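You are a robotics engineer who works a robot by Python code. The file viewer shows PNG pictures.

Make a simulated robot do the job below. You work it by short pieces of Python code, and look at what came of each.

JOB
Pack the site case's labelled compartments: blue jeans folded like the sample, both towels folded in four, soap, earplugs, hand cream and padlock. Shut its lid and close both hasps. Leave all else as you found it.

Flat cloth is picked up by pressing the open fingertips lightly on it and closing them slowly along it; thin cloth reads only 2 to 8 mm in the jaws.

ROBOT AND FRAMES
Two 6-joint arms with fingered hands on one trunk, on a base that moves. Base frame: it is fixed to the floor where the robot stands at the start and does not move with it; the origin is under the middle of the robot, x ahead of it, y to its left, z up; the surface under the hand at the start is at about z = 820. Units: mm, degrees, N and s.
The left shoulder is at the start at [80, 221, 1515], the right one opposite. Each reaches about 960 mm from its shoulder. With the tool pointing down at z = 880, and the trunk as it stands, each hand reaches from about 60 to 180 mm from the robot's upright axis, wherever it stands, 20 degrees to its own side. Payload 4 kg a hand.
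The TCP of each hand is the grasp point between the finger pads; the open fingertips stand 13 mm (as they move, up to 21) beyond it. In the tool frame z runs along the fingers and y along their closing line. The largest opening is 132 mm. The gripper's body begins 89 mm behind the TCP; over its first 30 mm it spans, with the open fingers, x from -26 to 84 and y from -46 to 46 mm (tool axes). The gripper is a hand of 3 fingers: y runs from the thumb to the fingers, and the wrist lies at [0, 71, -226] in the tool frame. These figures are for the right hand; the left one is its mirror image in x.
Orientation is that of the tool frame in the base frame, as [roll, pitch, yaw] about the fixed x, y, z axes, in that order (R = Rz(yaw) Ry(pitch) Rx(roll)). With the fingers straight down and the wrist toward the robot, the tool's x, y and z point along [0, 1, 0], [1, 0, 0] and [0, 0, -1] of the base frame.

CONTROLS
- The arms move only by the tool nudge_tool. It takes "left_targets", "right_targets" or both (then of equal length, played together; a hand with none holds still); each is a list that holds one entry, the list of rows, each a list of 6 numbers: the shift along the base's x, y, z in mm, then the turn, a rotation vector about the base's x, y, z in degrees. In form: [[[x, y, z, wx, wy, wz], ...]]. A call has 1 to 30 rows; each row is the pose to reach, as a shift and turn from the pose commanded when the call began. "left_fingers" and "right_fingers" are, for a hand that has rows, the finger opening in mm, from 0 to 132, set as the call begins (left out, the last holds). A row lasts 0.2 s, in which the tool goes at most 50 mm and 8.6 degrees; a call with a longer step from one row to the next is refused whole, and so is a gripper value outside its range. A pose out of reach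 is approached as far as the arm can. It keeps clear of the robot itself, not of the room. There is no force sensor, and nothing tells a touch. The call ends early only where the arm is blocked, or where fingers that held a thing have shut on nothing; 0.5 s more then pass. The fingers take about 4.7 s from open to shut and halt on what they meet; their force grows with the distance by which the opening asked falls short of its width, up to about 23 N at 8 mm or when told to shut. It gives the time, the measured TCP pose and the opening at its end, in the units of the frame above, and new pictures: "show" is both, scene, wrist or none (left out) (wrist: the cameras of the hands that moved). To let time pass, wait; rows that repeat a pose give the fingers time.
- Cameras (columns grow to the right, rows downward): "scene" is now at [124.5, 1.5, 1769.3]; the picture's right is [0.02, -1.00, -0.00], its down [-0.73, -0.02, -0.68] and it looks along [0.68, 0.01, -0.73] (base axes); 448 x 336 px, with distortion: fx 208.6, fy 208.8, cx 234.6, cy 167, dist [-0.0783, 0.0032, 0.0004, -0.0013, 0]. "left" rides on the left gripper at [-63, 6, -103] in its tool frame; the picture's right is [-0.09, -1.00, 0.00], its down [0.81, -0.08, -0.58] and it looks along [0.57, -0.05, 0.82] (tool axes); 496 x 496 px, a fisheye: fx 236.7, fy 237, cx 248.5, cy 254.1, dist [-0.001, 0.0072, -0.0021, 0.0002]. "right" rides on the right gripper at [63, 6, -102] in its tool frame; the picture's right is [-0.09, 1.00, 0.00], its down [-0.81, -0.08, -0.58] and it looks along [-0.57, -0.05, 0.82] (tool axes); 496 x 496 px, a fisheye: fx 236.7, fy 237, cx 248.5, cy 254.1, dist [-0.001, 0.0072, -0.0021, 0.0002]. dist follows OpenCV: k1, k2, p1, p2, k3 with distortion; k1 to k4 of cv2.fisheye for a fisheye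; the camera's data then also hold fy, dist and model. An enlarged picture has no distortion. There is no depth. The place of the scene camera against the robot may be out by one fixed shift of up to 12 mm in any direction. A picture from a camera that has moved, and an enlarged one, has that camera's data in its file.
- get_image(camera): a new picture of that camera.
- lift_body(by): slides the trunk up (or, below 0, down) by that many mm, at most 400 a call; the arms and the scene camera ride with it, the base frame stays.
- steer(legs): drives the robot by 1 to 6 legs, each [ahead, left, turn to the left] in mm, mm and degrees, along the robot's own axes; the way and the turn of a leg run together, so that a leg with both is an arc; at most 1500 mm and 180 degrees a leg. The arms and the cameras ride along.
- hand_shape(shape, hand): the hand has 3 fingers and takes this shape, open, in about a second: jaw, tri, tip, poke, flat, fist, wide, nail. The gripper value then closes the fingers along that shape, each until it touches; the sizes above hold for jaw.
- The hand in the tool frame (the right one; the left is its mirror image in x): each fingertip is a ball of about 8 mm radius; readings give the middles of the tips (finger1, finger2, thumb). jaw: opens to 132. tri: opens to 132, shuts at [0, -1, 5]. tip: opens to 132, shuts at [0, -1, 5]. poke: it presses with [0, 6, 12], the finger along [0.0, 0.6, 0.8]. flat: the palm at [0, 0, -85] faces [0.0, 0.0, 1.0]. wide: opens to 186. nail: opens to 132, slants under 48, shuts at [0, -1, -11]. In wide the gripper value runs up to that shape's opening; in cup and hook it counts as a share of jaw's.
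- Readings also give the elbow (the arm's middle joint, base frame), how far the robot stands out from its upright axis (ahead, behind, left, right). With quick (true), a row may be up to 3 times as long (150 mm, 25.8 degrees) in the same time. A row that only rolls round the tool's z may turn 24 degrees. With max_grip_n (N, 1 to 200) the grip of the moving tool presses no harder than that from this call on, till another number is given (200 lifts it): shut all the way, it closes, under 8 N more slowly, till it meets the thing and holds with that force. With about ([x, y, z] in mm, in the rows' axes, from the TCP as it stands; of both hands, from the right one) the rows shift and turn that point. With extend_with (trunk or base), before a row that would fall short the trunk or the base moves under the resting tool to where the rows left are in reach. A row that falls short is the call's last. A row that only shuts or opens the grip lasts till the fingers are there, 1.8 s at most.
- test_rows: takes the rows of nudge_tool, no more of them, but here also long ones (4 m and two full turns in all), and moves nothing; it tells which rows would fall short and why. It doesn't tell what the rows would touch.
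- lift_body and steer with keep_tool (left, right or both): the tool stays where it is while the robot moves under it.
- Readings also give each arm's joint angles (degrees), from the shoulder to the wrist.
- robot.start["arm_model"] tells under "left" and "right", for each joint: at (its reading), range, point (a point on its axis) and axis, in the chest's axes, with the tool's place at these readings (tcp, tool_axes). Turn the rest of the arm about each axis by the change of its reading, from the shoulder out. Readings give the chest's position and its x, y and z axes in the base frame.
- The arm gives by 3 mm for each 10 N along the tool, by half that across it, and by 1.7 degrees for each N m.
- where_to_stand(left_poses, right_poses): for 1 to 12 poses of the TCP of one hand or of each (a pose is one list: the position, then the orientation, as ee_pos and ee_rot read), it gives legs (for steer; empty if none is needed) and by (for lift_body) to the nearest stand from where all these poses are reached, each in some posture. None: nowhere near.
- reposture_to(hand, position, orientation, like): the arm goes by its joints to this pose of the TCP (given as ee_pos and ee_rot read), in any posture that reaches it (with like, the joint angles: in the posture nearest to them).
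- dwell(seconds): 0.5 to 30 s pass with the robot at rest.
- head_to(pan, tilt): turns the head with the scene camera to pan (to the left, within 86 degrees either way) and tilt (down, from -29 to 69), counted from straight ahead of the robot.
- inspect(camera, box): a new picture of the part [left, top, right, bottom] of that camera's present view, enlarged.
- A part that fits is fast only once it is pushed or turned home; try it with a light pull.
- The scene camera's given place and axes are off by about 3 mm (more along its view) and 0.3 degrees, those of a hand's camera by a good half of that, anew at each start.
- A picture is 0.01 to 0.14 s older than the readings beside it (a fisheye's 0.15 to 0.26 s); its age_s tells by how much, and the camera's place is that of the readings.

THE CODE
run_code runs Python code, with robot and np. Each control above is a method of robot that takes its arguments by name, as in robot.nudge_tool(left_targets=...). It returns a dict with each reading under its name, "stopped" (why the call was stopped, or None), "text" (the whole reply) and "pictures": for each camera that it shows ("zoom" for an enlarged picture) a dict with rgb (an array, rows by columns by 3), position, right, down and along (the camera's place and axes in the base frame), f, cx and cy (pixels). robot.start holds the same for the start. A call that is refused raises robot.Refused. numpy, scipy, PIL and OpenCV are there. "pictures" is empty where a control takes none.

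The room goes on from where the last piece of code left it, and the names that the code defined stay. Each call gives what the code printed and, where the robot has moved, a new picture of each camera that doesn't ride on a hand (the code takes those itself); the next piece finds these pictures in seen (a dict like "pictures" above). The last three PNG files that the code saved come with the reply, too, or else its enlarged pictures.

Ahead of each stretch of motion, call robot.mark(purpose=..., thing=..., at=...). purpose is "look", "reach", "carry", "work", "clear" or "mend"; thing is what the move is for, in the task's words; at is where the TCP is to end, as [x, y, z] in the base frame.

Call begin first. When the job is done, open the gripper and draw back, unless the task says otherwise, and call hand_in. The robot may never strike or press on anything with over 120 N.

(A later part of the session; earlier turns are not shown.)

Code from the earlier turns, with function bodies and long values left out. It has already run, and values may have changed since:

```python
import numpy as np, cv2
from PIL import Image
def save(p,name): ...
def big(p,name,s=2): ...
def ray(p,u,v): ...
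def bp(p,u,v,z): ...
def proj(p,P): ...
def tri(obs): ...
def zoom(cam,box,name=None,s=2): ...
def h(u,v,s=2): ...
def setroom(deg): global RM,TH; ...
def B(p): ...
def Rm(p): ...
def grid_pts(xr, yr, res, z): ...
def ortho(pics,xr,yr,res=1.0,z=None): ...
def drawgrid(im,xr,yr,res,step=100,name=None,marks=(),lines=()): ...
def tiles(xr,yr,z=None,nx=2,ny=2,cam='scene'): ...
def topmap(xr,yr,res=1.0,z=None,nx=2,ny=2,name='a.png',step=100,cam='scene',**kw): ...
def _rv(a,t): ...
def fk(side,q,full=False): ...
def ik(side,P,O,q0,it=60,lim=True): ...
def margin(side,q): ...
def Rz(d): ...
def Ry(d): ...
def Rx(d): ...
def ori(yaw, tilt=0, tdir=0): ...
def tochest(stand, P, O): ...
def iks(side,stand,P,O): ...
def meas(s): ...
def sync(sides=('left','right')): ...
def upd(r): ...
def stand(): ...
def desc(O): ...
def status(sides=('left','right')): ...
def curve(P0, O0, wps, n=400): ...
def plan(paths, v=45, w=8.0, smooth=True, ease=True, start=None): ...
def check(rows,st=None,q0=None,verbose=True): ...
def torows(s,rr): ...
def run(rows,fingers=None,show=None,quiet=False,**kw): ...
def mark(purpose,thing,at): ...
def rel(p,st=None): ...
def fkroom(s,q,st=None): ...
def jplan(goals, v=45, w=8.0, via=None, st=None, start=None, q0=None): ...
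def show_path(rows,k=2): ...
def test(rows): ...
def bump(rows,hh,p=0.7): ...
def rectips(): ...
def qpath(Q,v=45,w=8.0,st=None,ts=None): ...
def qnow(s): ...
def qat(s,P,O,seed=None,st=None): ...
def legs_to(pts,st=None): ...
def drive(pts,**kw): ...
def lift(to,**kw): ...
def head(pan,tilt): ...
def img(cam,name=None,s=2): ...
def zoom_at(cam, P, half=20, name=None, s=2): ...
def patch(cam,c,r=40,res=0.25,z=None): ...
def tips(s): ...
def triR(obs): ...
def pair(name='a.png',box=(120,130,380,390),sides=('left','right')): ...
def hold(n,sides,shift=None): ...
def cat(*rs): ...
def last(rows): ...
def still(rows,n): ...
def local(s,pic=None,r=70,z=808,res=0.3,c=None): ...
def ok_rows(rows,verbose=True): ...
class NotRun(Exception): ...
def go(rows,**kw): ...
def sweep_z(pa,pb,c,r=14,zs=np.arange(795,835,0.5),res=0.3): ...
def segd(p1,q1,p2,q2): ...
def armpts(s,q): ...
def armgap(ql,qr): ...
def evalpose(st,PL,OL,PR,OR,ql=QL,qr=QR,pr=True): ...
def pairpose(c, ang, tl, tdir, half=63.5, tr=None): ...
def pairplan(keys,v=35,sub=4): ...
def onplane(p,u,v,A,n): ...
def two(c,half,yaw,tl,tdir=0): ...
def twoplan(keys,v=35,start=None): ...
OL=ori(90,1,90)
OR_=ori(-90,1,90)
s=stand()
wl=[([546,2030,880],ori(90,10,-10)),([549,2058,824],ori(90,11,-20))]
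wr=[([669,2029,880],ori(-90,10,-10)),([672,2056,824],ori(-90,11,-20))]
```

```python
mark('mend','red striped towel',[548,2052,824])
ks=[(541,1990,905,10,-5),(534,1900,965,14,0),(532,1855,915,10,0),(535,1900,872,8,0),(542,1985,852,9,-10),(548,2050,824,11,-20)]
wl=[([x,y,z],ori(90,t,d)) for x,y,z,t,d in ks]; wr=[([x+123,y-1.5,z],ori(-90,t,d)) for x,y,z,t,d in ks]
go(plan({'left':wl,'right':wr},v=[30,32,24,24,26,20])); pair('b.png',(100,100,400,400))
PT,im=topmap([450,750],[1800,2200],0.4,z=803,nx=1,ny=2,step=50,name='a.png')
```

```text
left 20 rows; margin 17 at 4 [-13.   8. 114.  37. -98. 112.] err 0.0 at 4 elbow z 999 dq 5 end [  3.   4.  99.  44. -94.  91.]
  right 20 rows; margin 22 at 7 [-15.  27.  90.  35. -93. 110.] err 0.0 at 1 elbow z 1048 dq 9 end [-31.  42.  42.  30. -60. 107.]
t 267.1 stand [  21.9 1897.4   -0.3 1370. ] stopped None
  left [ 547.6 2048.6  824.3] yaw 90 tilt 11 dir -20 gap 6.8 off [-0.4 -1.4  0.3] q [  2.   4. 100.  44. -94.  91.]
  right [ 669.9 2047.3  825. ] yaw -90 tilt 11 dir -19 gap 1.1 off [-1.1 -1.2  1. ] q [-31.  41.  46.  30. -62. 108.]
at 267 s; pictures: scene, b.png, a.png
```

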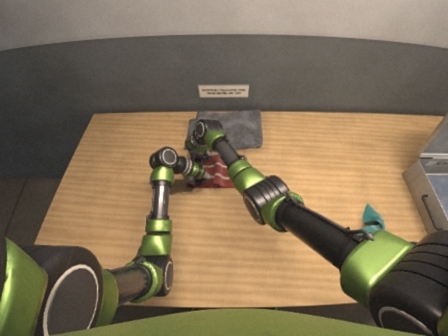

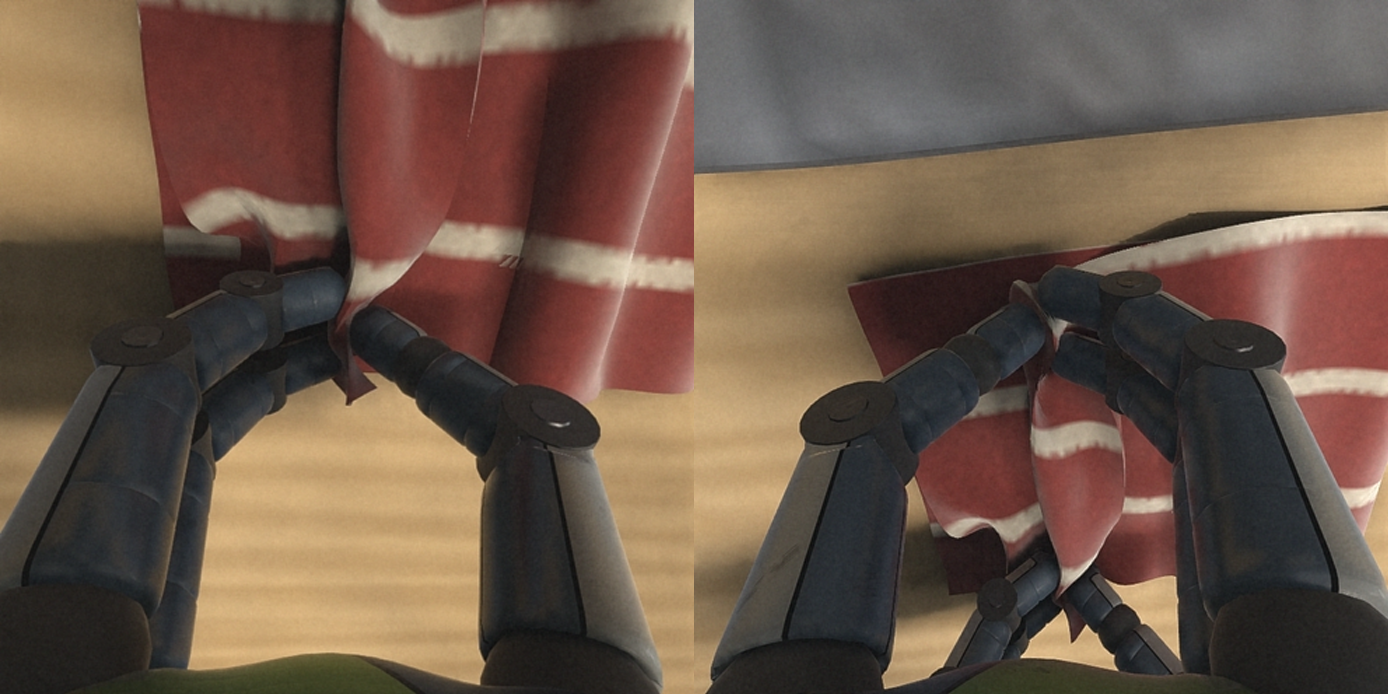

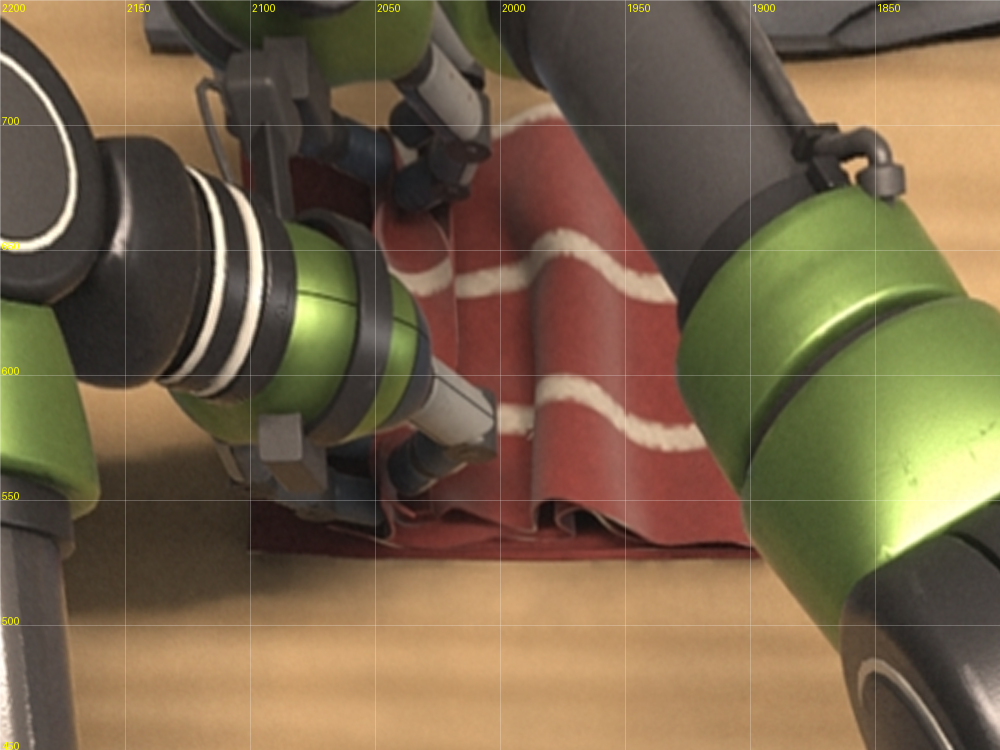

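```python
Zl=zoom_at('left',[590,1950,805],110,'a.png'); Zr=zoom_at('right',[600,1950,805],110,'b.png')
Image.fromarray(np.array(drawgrid(ortho([img('right')],[480,730],[1830,2130],0.4,803),[480,730],[1830,2130],0.4,50))).save('c.png')
```

```text
at 267 s; pictures: a.png, b.png, c.png
```

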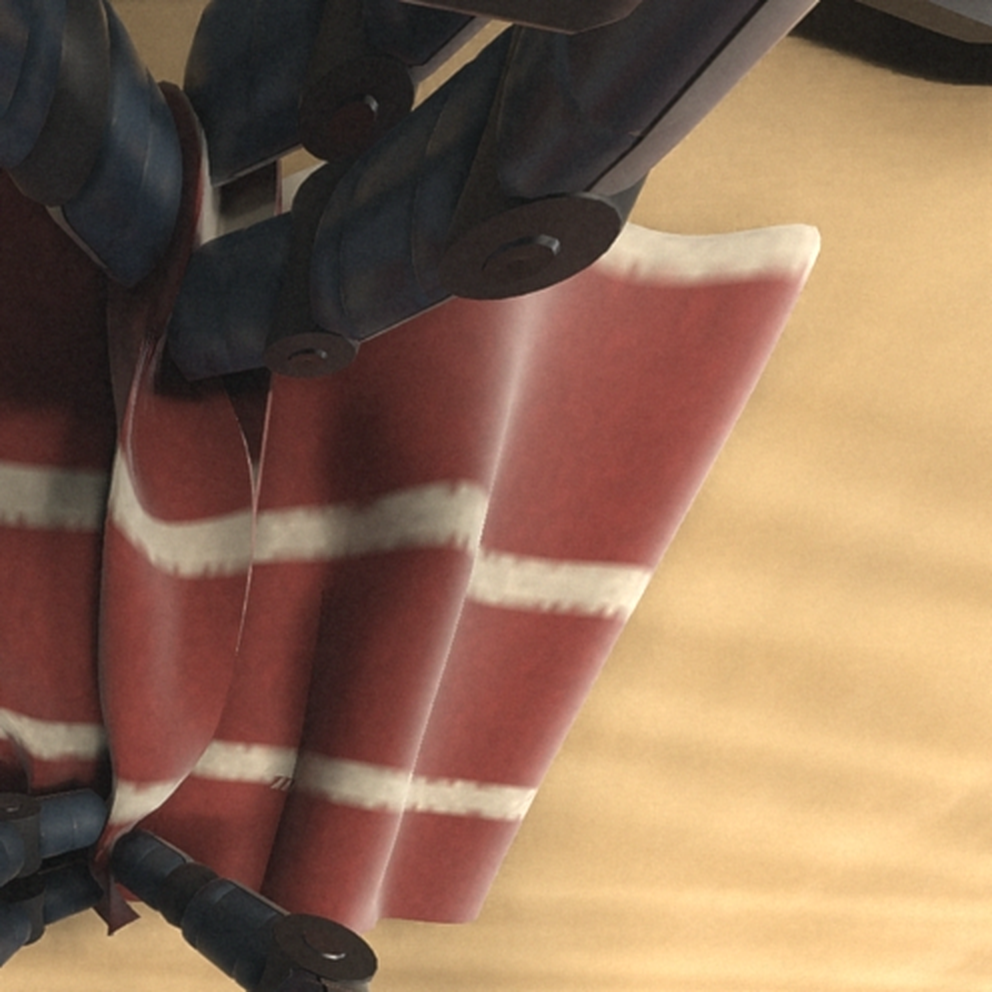

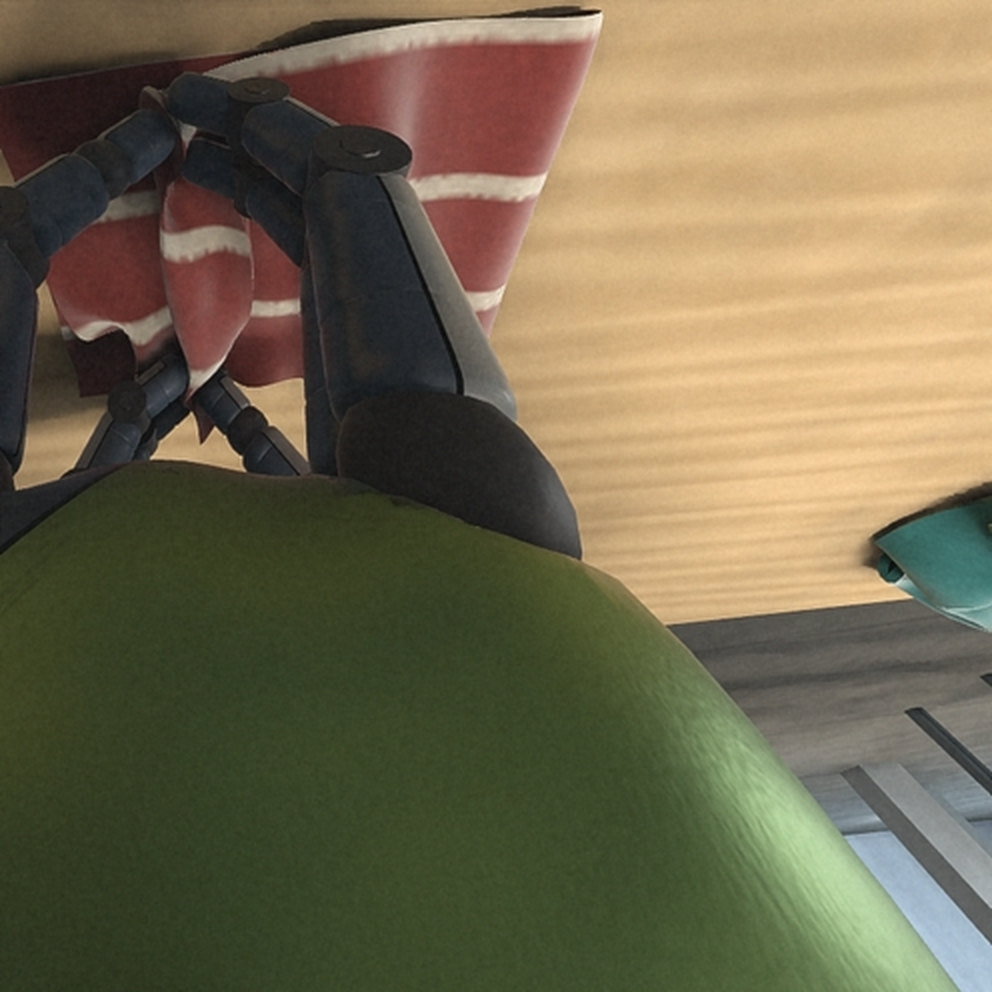

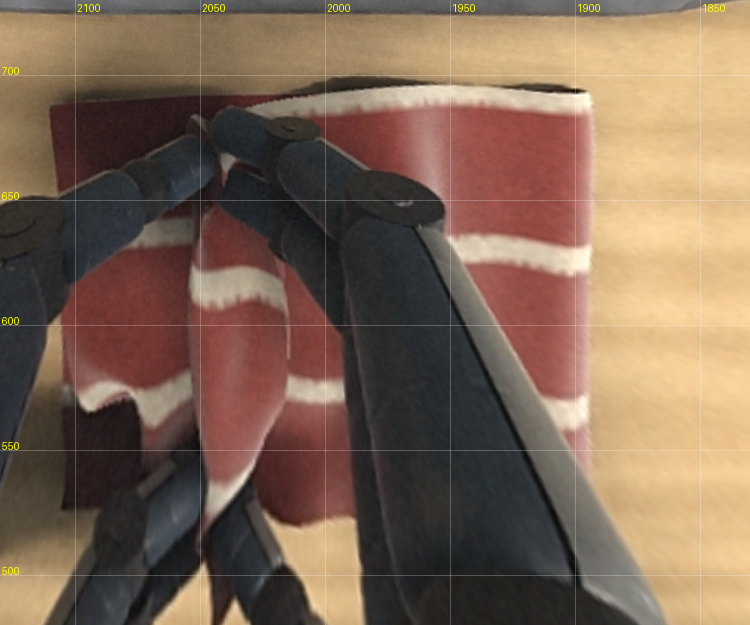

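```python
OLt=ori(90,11,-10); ORt=ori(-90,11,-10)
go(plan({'left':[([548,2066,824],OLt)],'right':[([670,2064,824],ORt)]},v=9),quiet=True)
mark('clear','red striped towel',[540,2110,880])
wl=[([548,2072,823.5],OLt),([547,2125,823],OLt),([535,2135,870],ori(90,11,0))]; wr=[([670,2070,823.5],ORt),([669,2123,823],ORt),([657,2120,870],ori(-90,11,0))]
go(plan({'left':wl,'right':wr},v=[2.5,12,25]),fingers={'left':24,'right':22}); pair('b.png',(60,60,440,440))
PT,im=topmap([450,750],[1800,2200],0.4,z=803,nx=1,ny=2,step=50,name='a.png')
```

```text
left 2 rows; margin 21 at 1 [  4.   4. 100.  43. -94.  89.] err 0.0 at 0 elbow z 999 dq 1 end [  4.   4. 100.  43. -94.  89.]
  right 2 rows; margin 38 at 1 [-32.  43.  40.  32. -58. 107.] err 0.0 at 0 elbow z 1122 dq 5 end [-32.  43.  40.  32. -58. 107.]
  left 9 rows; margin 9 at 8 [  13.    5.  107.   43. -106.   88.] err 0.0 at 2 elbow z 999 dq 6 end [  13.    5.  107.   43. -106.   88.]
  right 9 rows; margin 0 at 5 [-36.  62.   2.  40. -39.  96.] err 970.0 at 7 elbow z 1125 dq 196 end [ -37.   64.   14.   31.  -47. -172.]
NOT RUN: every row is in reach
left 
Traceback (most recent call last):
  File "code95", line 6, in <module>
    go(plan({'left':wl,'right':wr},v=[2.5,12,25]),fingers={'left':24,'right':22}); pair('b.png',(60,60,440,440))
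    ~~^^^^^^^^^^^^^^^^^^^^^^^^^^^^^^^^^^^^^^^^^^^^^^^^^^^^^^^^^^^^^^^^^^^^^^^^^^^
  File "code31", line 11, in go
    if not ok_rows(rows): raise NotRun()
                          ^^^^^^^^^^^^^^
NotRun
at 269 s; pictures: scene
```

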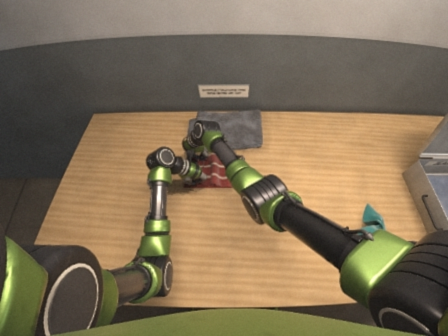

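```python
OL2=ori(90,16,5); OR2=ori(-90,16,15)
wl=[([548,2072,824],OLt),([547,2122,824.5],OL2),([535,2130,870],OL2)]; wr=[([670,2070,824],ORt),([669,2120,824.5],OR2),([657,2118,870],OR2)]
go(plan({'left':wl,'right':wr},v=[2.5,12,25]),fingers={'left':24,'right':22}); pair('b.png',(60,60,440,440))
PT,im=topmap([450,750],[1800,2200],0.4,z=803,nx=1,ny=2,step=50,name='a.png')
```

```text
left 9 rows; margin 13 at 8 [  12.    1.  110.   42. -102.   85.] err 0.0 at 2 elbow z 997 dq 5 end [  12.    1.  110.   42. -102.   85.]
  right 9 rows; margin 31 at 5 [-35.  46.  33.  37. -49. 102.] err 0.0 at 2 elbow z 1107 dq 10 end [-36.  40.  52.  33. -57. 111.]
t 271.8 stand [  21.8 1897.5   -0.3 1369.9] stopped None
  left [ 534.5 2128.   869.6] yaw 90 tilt 16 dir 5 gap 24.9 off [-0.5 -2.  -0.4] q [  12.    1.  112.   42. -102.   85.]
  right [ 656.3 2116.5  870.8] yaw -89 tilt 16 dir 15 gap 23.1 off [-0.7 -1.5  0.8] q [-36.  38.  56.  32. -59. 112.]
at 272 s; pictures: scene, b.png, a.png
```

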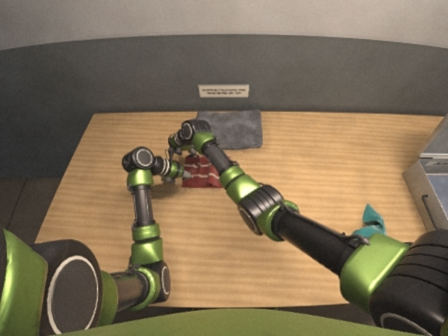

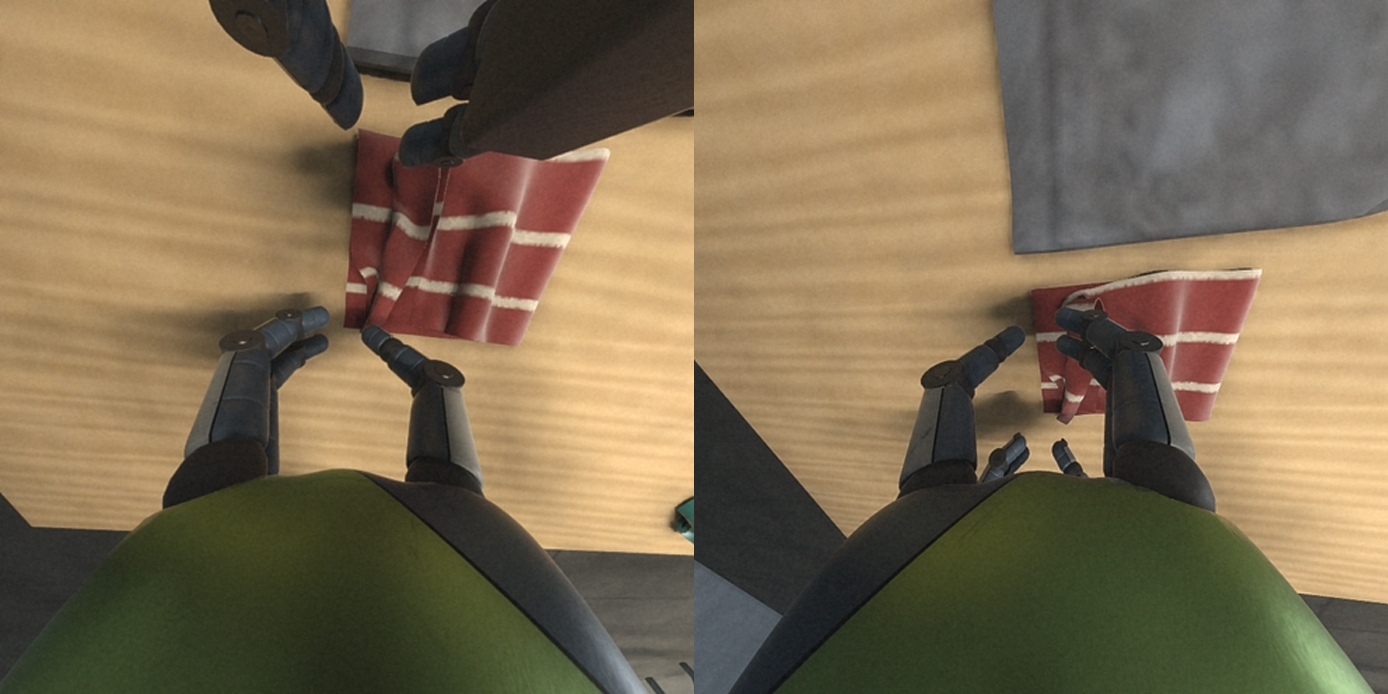

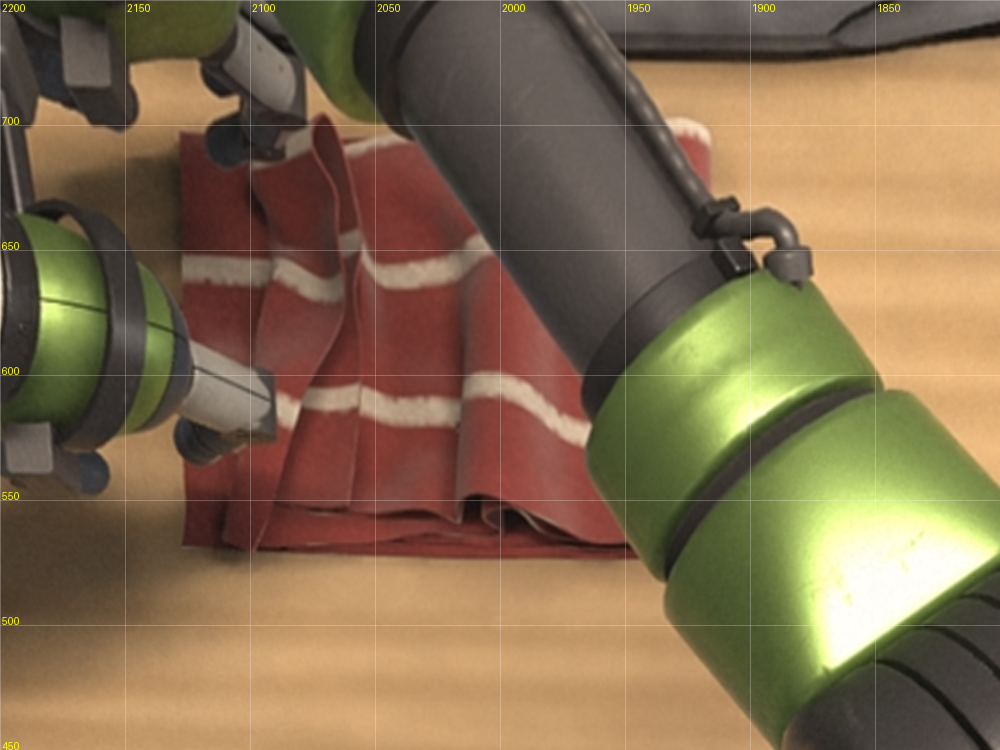

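```python
mark('reach','red striped towel',[550,1936,850])
OL=ori(90,3,90); OR_=ori(-90,3,90)
go(plan({'left':[([545,2010,885],ori(90,8,30)),([549,1934,852],OL)],'right':[([667,2005,885],ori(-90,8,30)),([671,1934,852],OR_)]},v=[45,32]),fingers={'left':36,'right':36})
Image.fromarray(np.hstack([local('left',z=808),local('right',z=808)])).save('b.png'); pair('a.png',(100,100,400,400));
```

```text
left 6 rows; margin 14 at 0 [   5.    3.  110.   39. -101.   93.] err 0.0 at 0 elbow z 998 dq 8 end [-15.  14.  93.  36. -95. 113.]
  right 6 rows; margin 34 at 5 [-17.  37.  56.  41. -81. 105.] err 0.0 at 0 elbow z 1088 dq 6 end [-17.  37.  56.  41. -81. 105.]
t 273.5 stand [  21.9 1897.4   -0.3 1370. ] stopped None
  left [ 548.2 1931.5  852.6] yaw 90 tilt 3 dir 90 gap 35.9 off [-0.8 -2.5  0.6] q [-16.  13.  95.  36. -95. 113.]
  right [ 670.  1931.6  852.8] yaw -90 tilt 3 dir 86 gap 36.5 off [-1.  -2.4  0.8] q [-17.  35.  60.  41. -82. 106.]
at 274 s; pictures: scene, b.png, a.png
```

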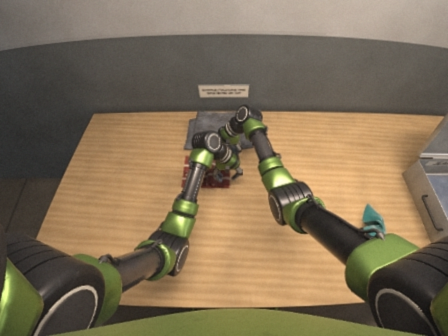

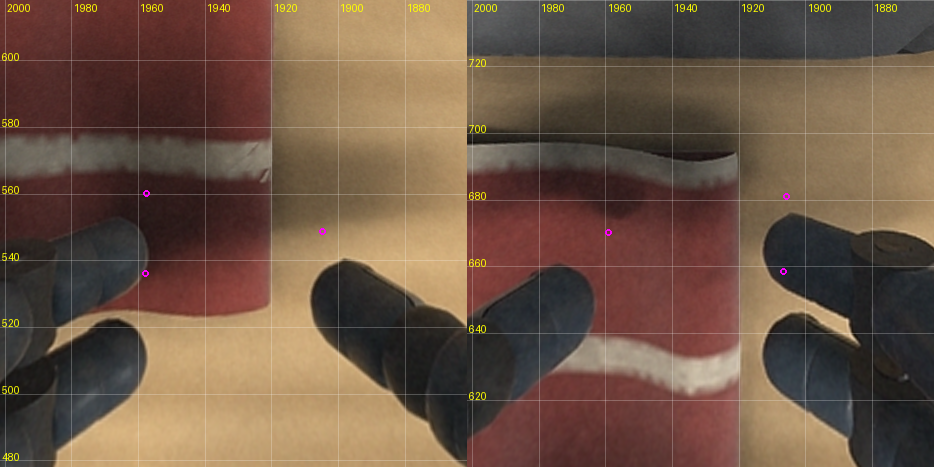

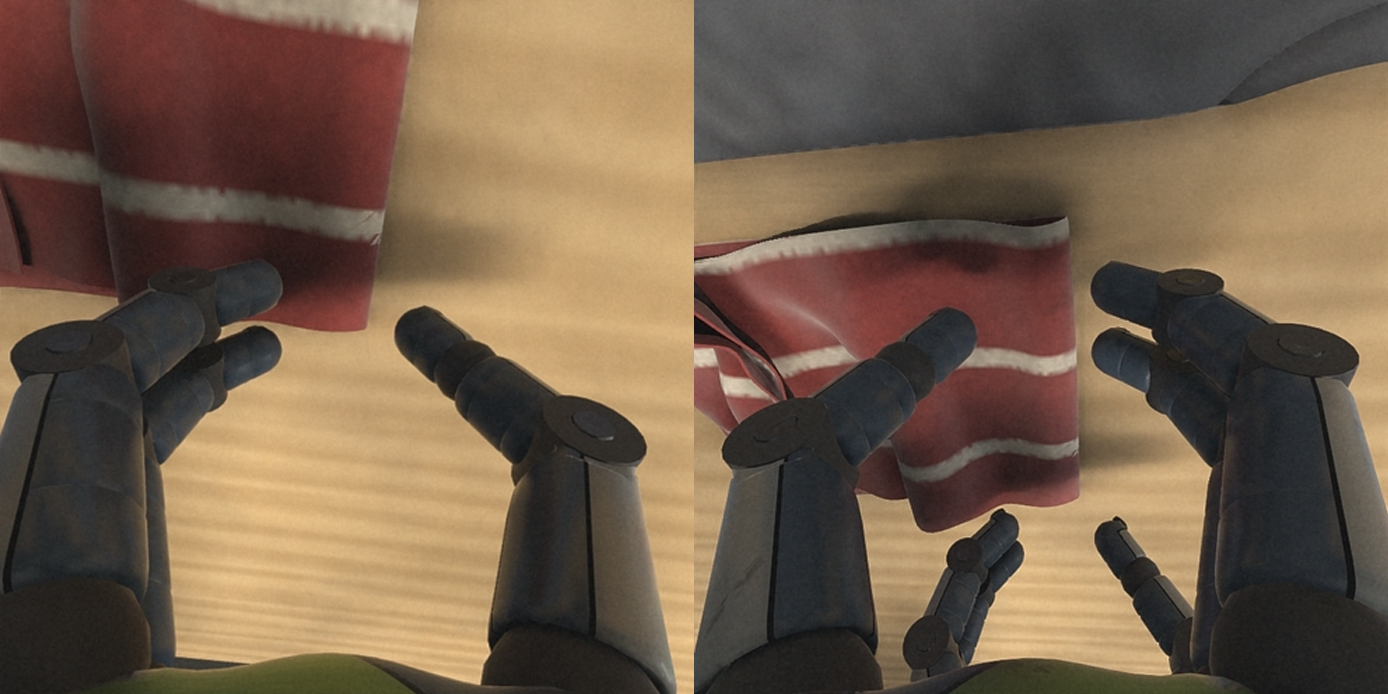

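```python
go(plan({'left':[([551,1940,813.8],OL)],'right':[([673,1940,813.8],OR_)]},v=13))
go(still(hold(6,('left','right'),{'left':[0,15,0],'right':[0,15,0]}),1),fingers={'left':0,'right':0}); pair('c.png');
mark('carry','red striped towel',[500,1960,1060])
go(plan({'left':[([549,1965,860],ori(90,4,30)),([530,1985,960],ori(90,14,0)),([505,1965,1060],ori(90,25,0))],'right':[([671,1965,860],ori(-90,4,30)),([652,1985,960],ori(-90,14,0)),([627,1965,1060],ori(-90,25,0))]},v=[16,30,34]))
pair('a.png',(60,60,440,440)); zoom_at('scene',[570,1965,950],60,'b.png');
```

```text
left 3 rows; margin 22 at 0 [-15.  14.  91.  36. -93. 111.] err 0.0 at 0 elbow z 1014 dq 3 end [-15.  13.  88.  36. -90. 108.]
  right 3 rows; margin 36 at 0 [-17.  37.  53.  42. -79. 103.] err 0.0 at 0 elbow z 1096 dq 7 end [-18.  39.  46.  43. -74. 100.]
t 275.6 stand [  21.8 1897.5   -0.3 1370. ] stopped None
  left [ 550.4 1937.   816.2] yaw 90 tilt 3 dir 88 gap 36.5 off [-0.6 -3.   2.4] q [-15.  13.  89.  35. -91. 109.]
  right [ 673.  1938.3  815. ] yaw -90 tilt 3 dir 88 gap 36.7 off [ 0.  -1.7  1.2] q [-18.  37.  50.  42. -76. 101.]
  left 7 rows; margin 24 at 5 [-13.  13.  89.  36. -91. 107.] err 0.0 at 2 elbow z 1013 dq 1 end [-13.  13.  89.  36. -91. 107.]
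  right 7 rows; margin 41 at 0 [-18.  39.  46.  43. -74. 100.] err 0.0 at 5 elbow z 1104 dq 4 end [-19.  40.  44.  43. -73. 100.]
t 277.6 stand [  21.8 1897.5   -0.3 1370. ] stopped None
  left [ 551.  1952.1  817.5] yaw 90 tilt 3 dir 88 gap 6.8 off [ 0.  -2.9  3.7] q [-13.  12.  90.  36. -92. 108.]
  right [ 672.1 1952.9  816.2] yaw -90 tilt 3 dir 88 gap 0.0 off [-0.9 -2.1  2.4] q [-19.  38.  48.  42. -74. 101.]
  left 10 rows; margin 8 at 9 [ -15.    8.  137.   34. -107.  118.] err 0.0 at 9 elbow z 1003 dq 6 end [ -15.    8.  137.   34. -107.  118.]
  right 10 rows; margin 22 at 9 [-27.  28. 105.  26. -93. 118.] err 0.0 at 4 elbow z 1058 dq 7 end [-27.  28. 105.  26. -93. 118.]
t 280.6 stand [  21.9 1897.4   -0.3 1369.9] stopped None
  left [ 504.5 1963.3 1060.4] yaw 90 tilt 25 dir 0 gap 1.5 off [-0.5 -1.7  0.4] q [ -15.    8.  138.   34. -108.  118.]
  right [ 626.8 1963.2 1059.6] yaw -90 tilt 25 dir 1 gap 0.0 off [-0.2 -1.8 -0.4] q [-27.  27. 107.  26. -94. 118.]
at 282 s; pictures: scene, c.png, a.png, b.png
```

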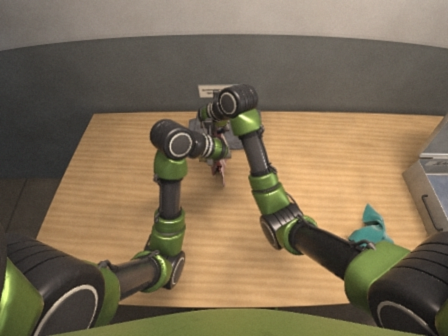

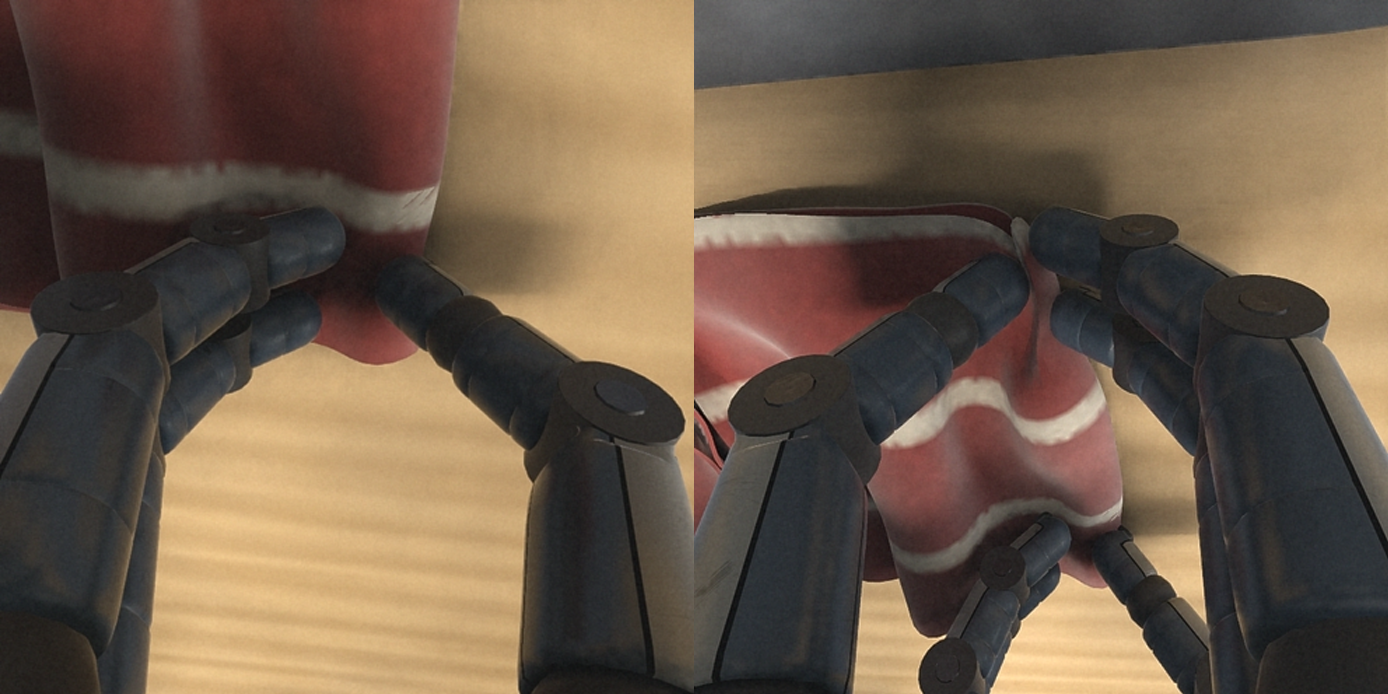

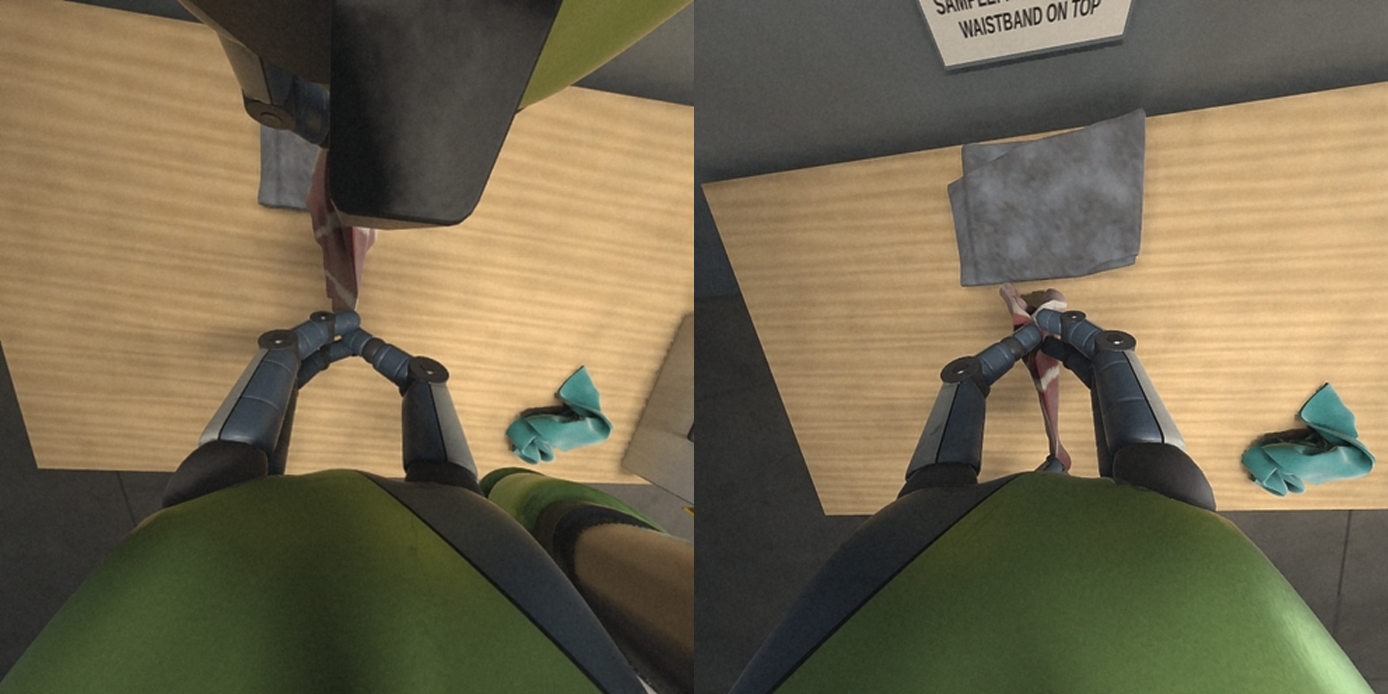

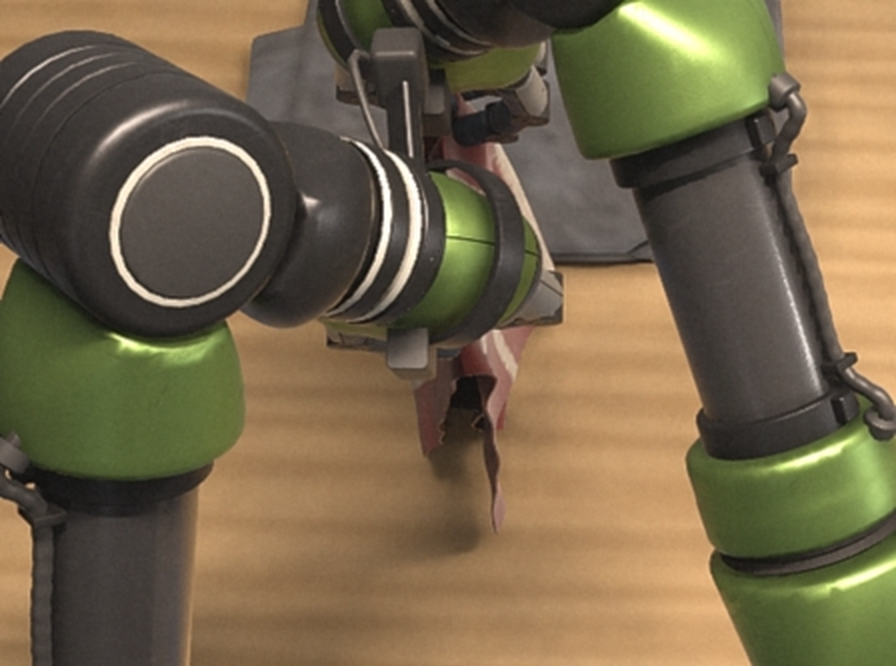

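```python
Zl=zoom('left',(190,150,310,270),'a.png'); Zr=zoom('right',(190,200,320,330),'b.png'); Zs=zoom_at('scene',[530,1960,930],24,'c.png')
```

```text
at 284 s; pictures: a.png, b.png, c.png
```

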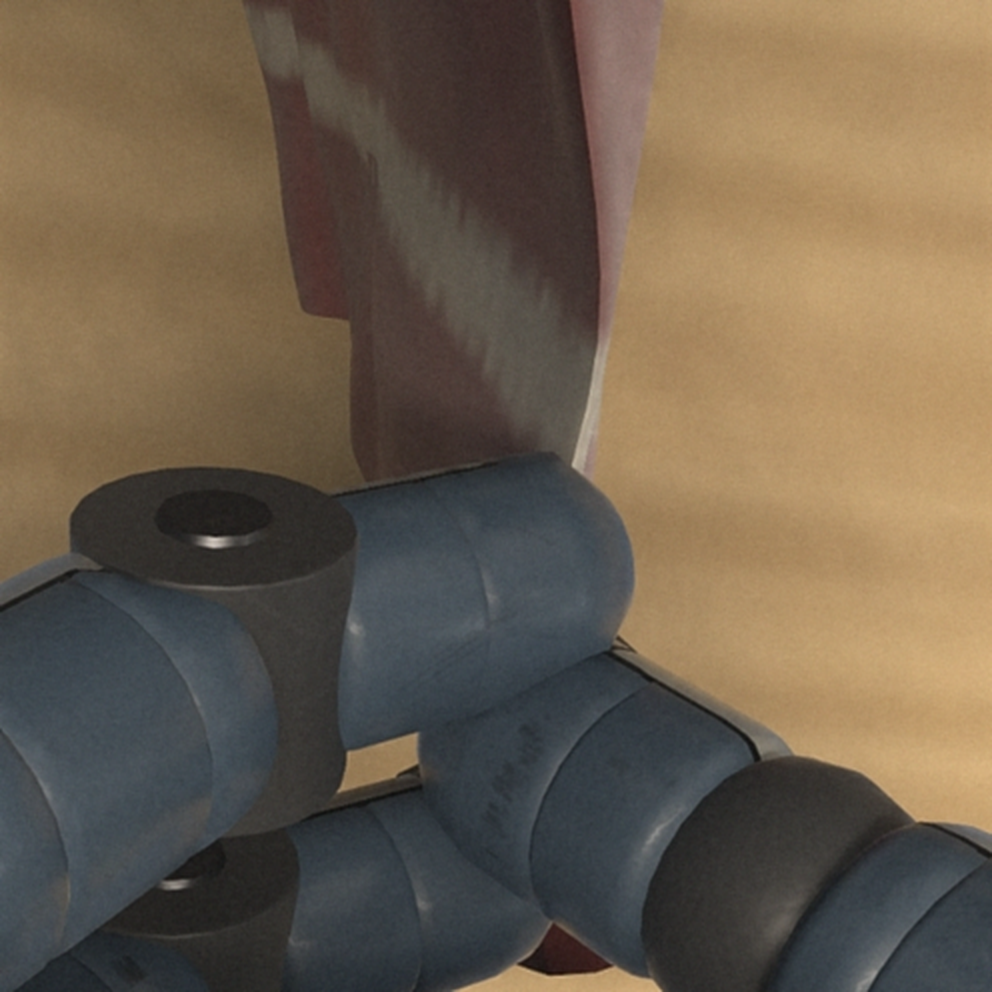

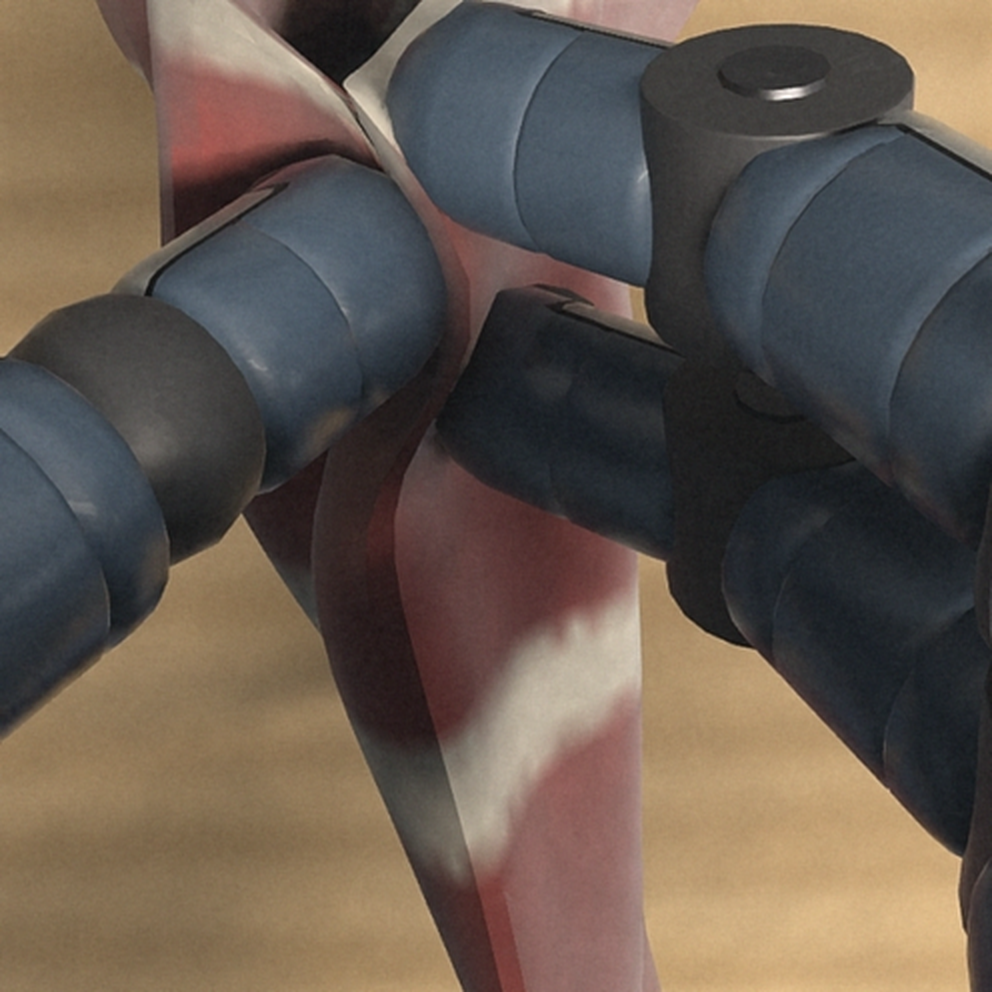

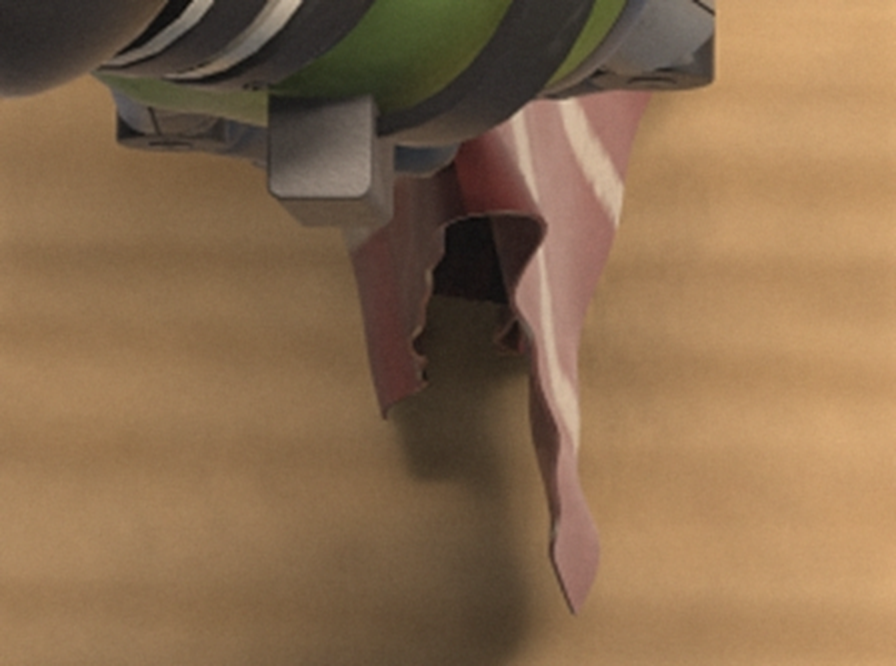

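```python
mark('mend','red striped towel',[600,1800,1085])
go(plan({'left':[([480,2060,1050],ori(110,22,0)),([520,2130,1000],ori(150,12,-20))],'right':[([620,1890,1075],ori(-125,24,0)),([600,1800,1085],ori(-165,22,0))]},v=30),fingers={'left':40})
Zs=zoom_at('scene',[600,1830,950],45,'c.png'); Zl=zoom_at('left',[600,1830,950],110,'a.png'); Zr=zoom('right',(100,100,400,400),'b.png')
```

```text
left 10 rows; margin 4 at 3 [   0.    1.  143.   39. -104.  124.] err 0.0 at 0 elbow z 995 dq 5 end [ 12.   1. 132.  30. -89. 150.]
  right 10 rows; margin 0 at 9 [-17.  15. 128.  -5. -82. 172.] err 19.7 at 9 elbow z 1018 dq 6 end [-17.  15. 128.  -5. -82. 172.]
NOT RUN: right hand would fall short: row 10 (row 10: joint 6 at its end (1 is at the shoulder); short by 11.0 mm and 5.0 degrees; no clear posture reaches the last pose from here; it does with the base 71.0 mm ahead and 71.0 to the left; it does with the tool turned by [-13.0, -7.0, -3.0] degrees about the base axes; with extend_with the robot looks for a place from which the rows are in reach)
left 
Traceback (most recent call last):
  File "code100", line 3, in <module>
    go(plan({'left':[([480,2060,1050],ori(110,22,0)),([520,2130,1000],ori(150,12,-20))],'right':[([620,1890,1075],ori(-125,24,0)),([600,1800,1085],ori(-165,22,0))]},v=30),fingers={'left':40})
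    ~~^^^^^^^^^^^^^^^^^^^^^^^^^^^^^^^^^^^^^^^^^^^^^^^^^^^^^^^^^^^^^^^^^^^^^^^^^^^^^^^^^^^^^^^^^^^^^^^^^^^^^^^^^^^^^^^^^^^^^^^^^^^^^^^^^^^^^^^^^^^^^^^^^^^^^^^^^^^^^^^^^^^^^^^^^^^^^^^^^^^^^^^^^
  File "code31", line 11, in go
    if not ok_rows(rows): raise NotRun()
                          ^^^^^^^^^^^^^^
NotRun
at 284 s; pictures: scene
```

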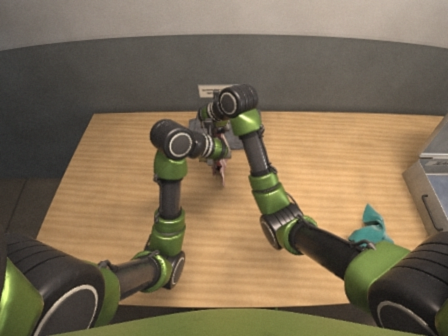

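```python
go(plan({'left':[([490,2060,1045],ori(110,22,0)),([520,2130,1000],ori(150,12,-20))],'right':[([620,1890,1075],ori(-120,24,0)),([600,1800,1085],ori(-150,22,0))]},v=30),fingers={'left':40})
Zs=zoom_at('scene',[600,1830,950],45,'c.png'); Zl=zoom_at('left',[600,1830,950],110,'a.png'); Zr=zoom('right',(100,100,400,400),'b.png')
```

```text
left 10 rows; margin 5 at 3 [   2.    1.  142.   39. -103.  123.] err 0.0 at 0 elbow z 996 dq 5 end [ 12.   1. 132.  30. -89. 150.]
  right 10 rows; margin 9 at 9 [-14.  15. 128.   7. -84. 163.] err 0.0 at 3 elbow z 1019 dq 5 end [-14.  15. 128.   7. -84. 163.]
t 286.3 stand [  21.8 1897.5   -0.3 1370. ] stopped None
  left [ 519.4 2127.6 1000. ] yaw 150 tilt 12 dir -20 gap 40.7 off [-0.6 -2.4  0. ] q [ 11.   1. 133.  30. -90. 150.]
  right [ 600.  1798.3 1085.5] yaw -148 tilt 22 dir 0 gap 0.0 off [-0.  -1.7  0.5] q [-14.  15. 129.   7. -84. 162.]
at 288 s; pictures: scene, c.png, a.png, b.png
```

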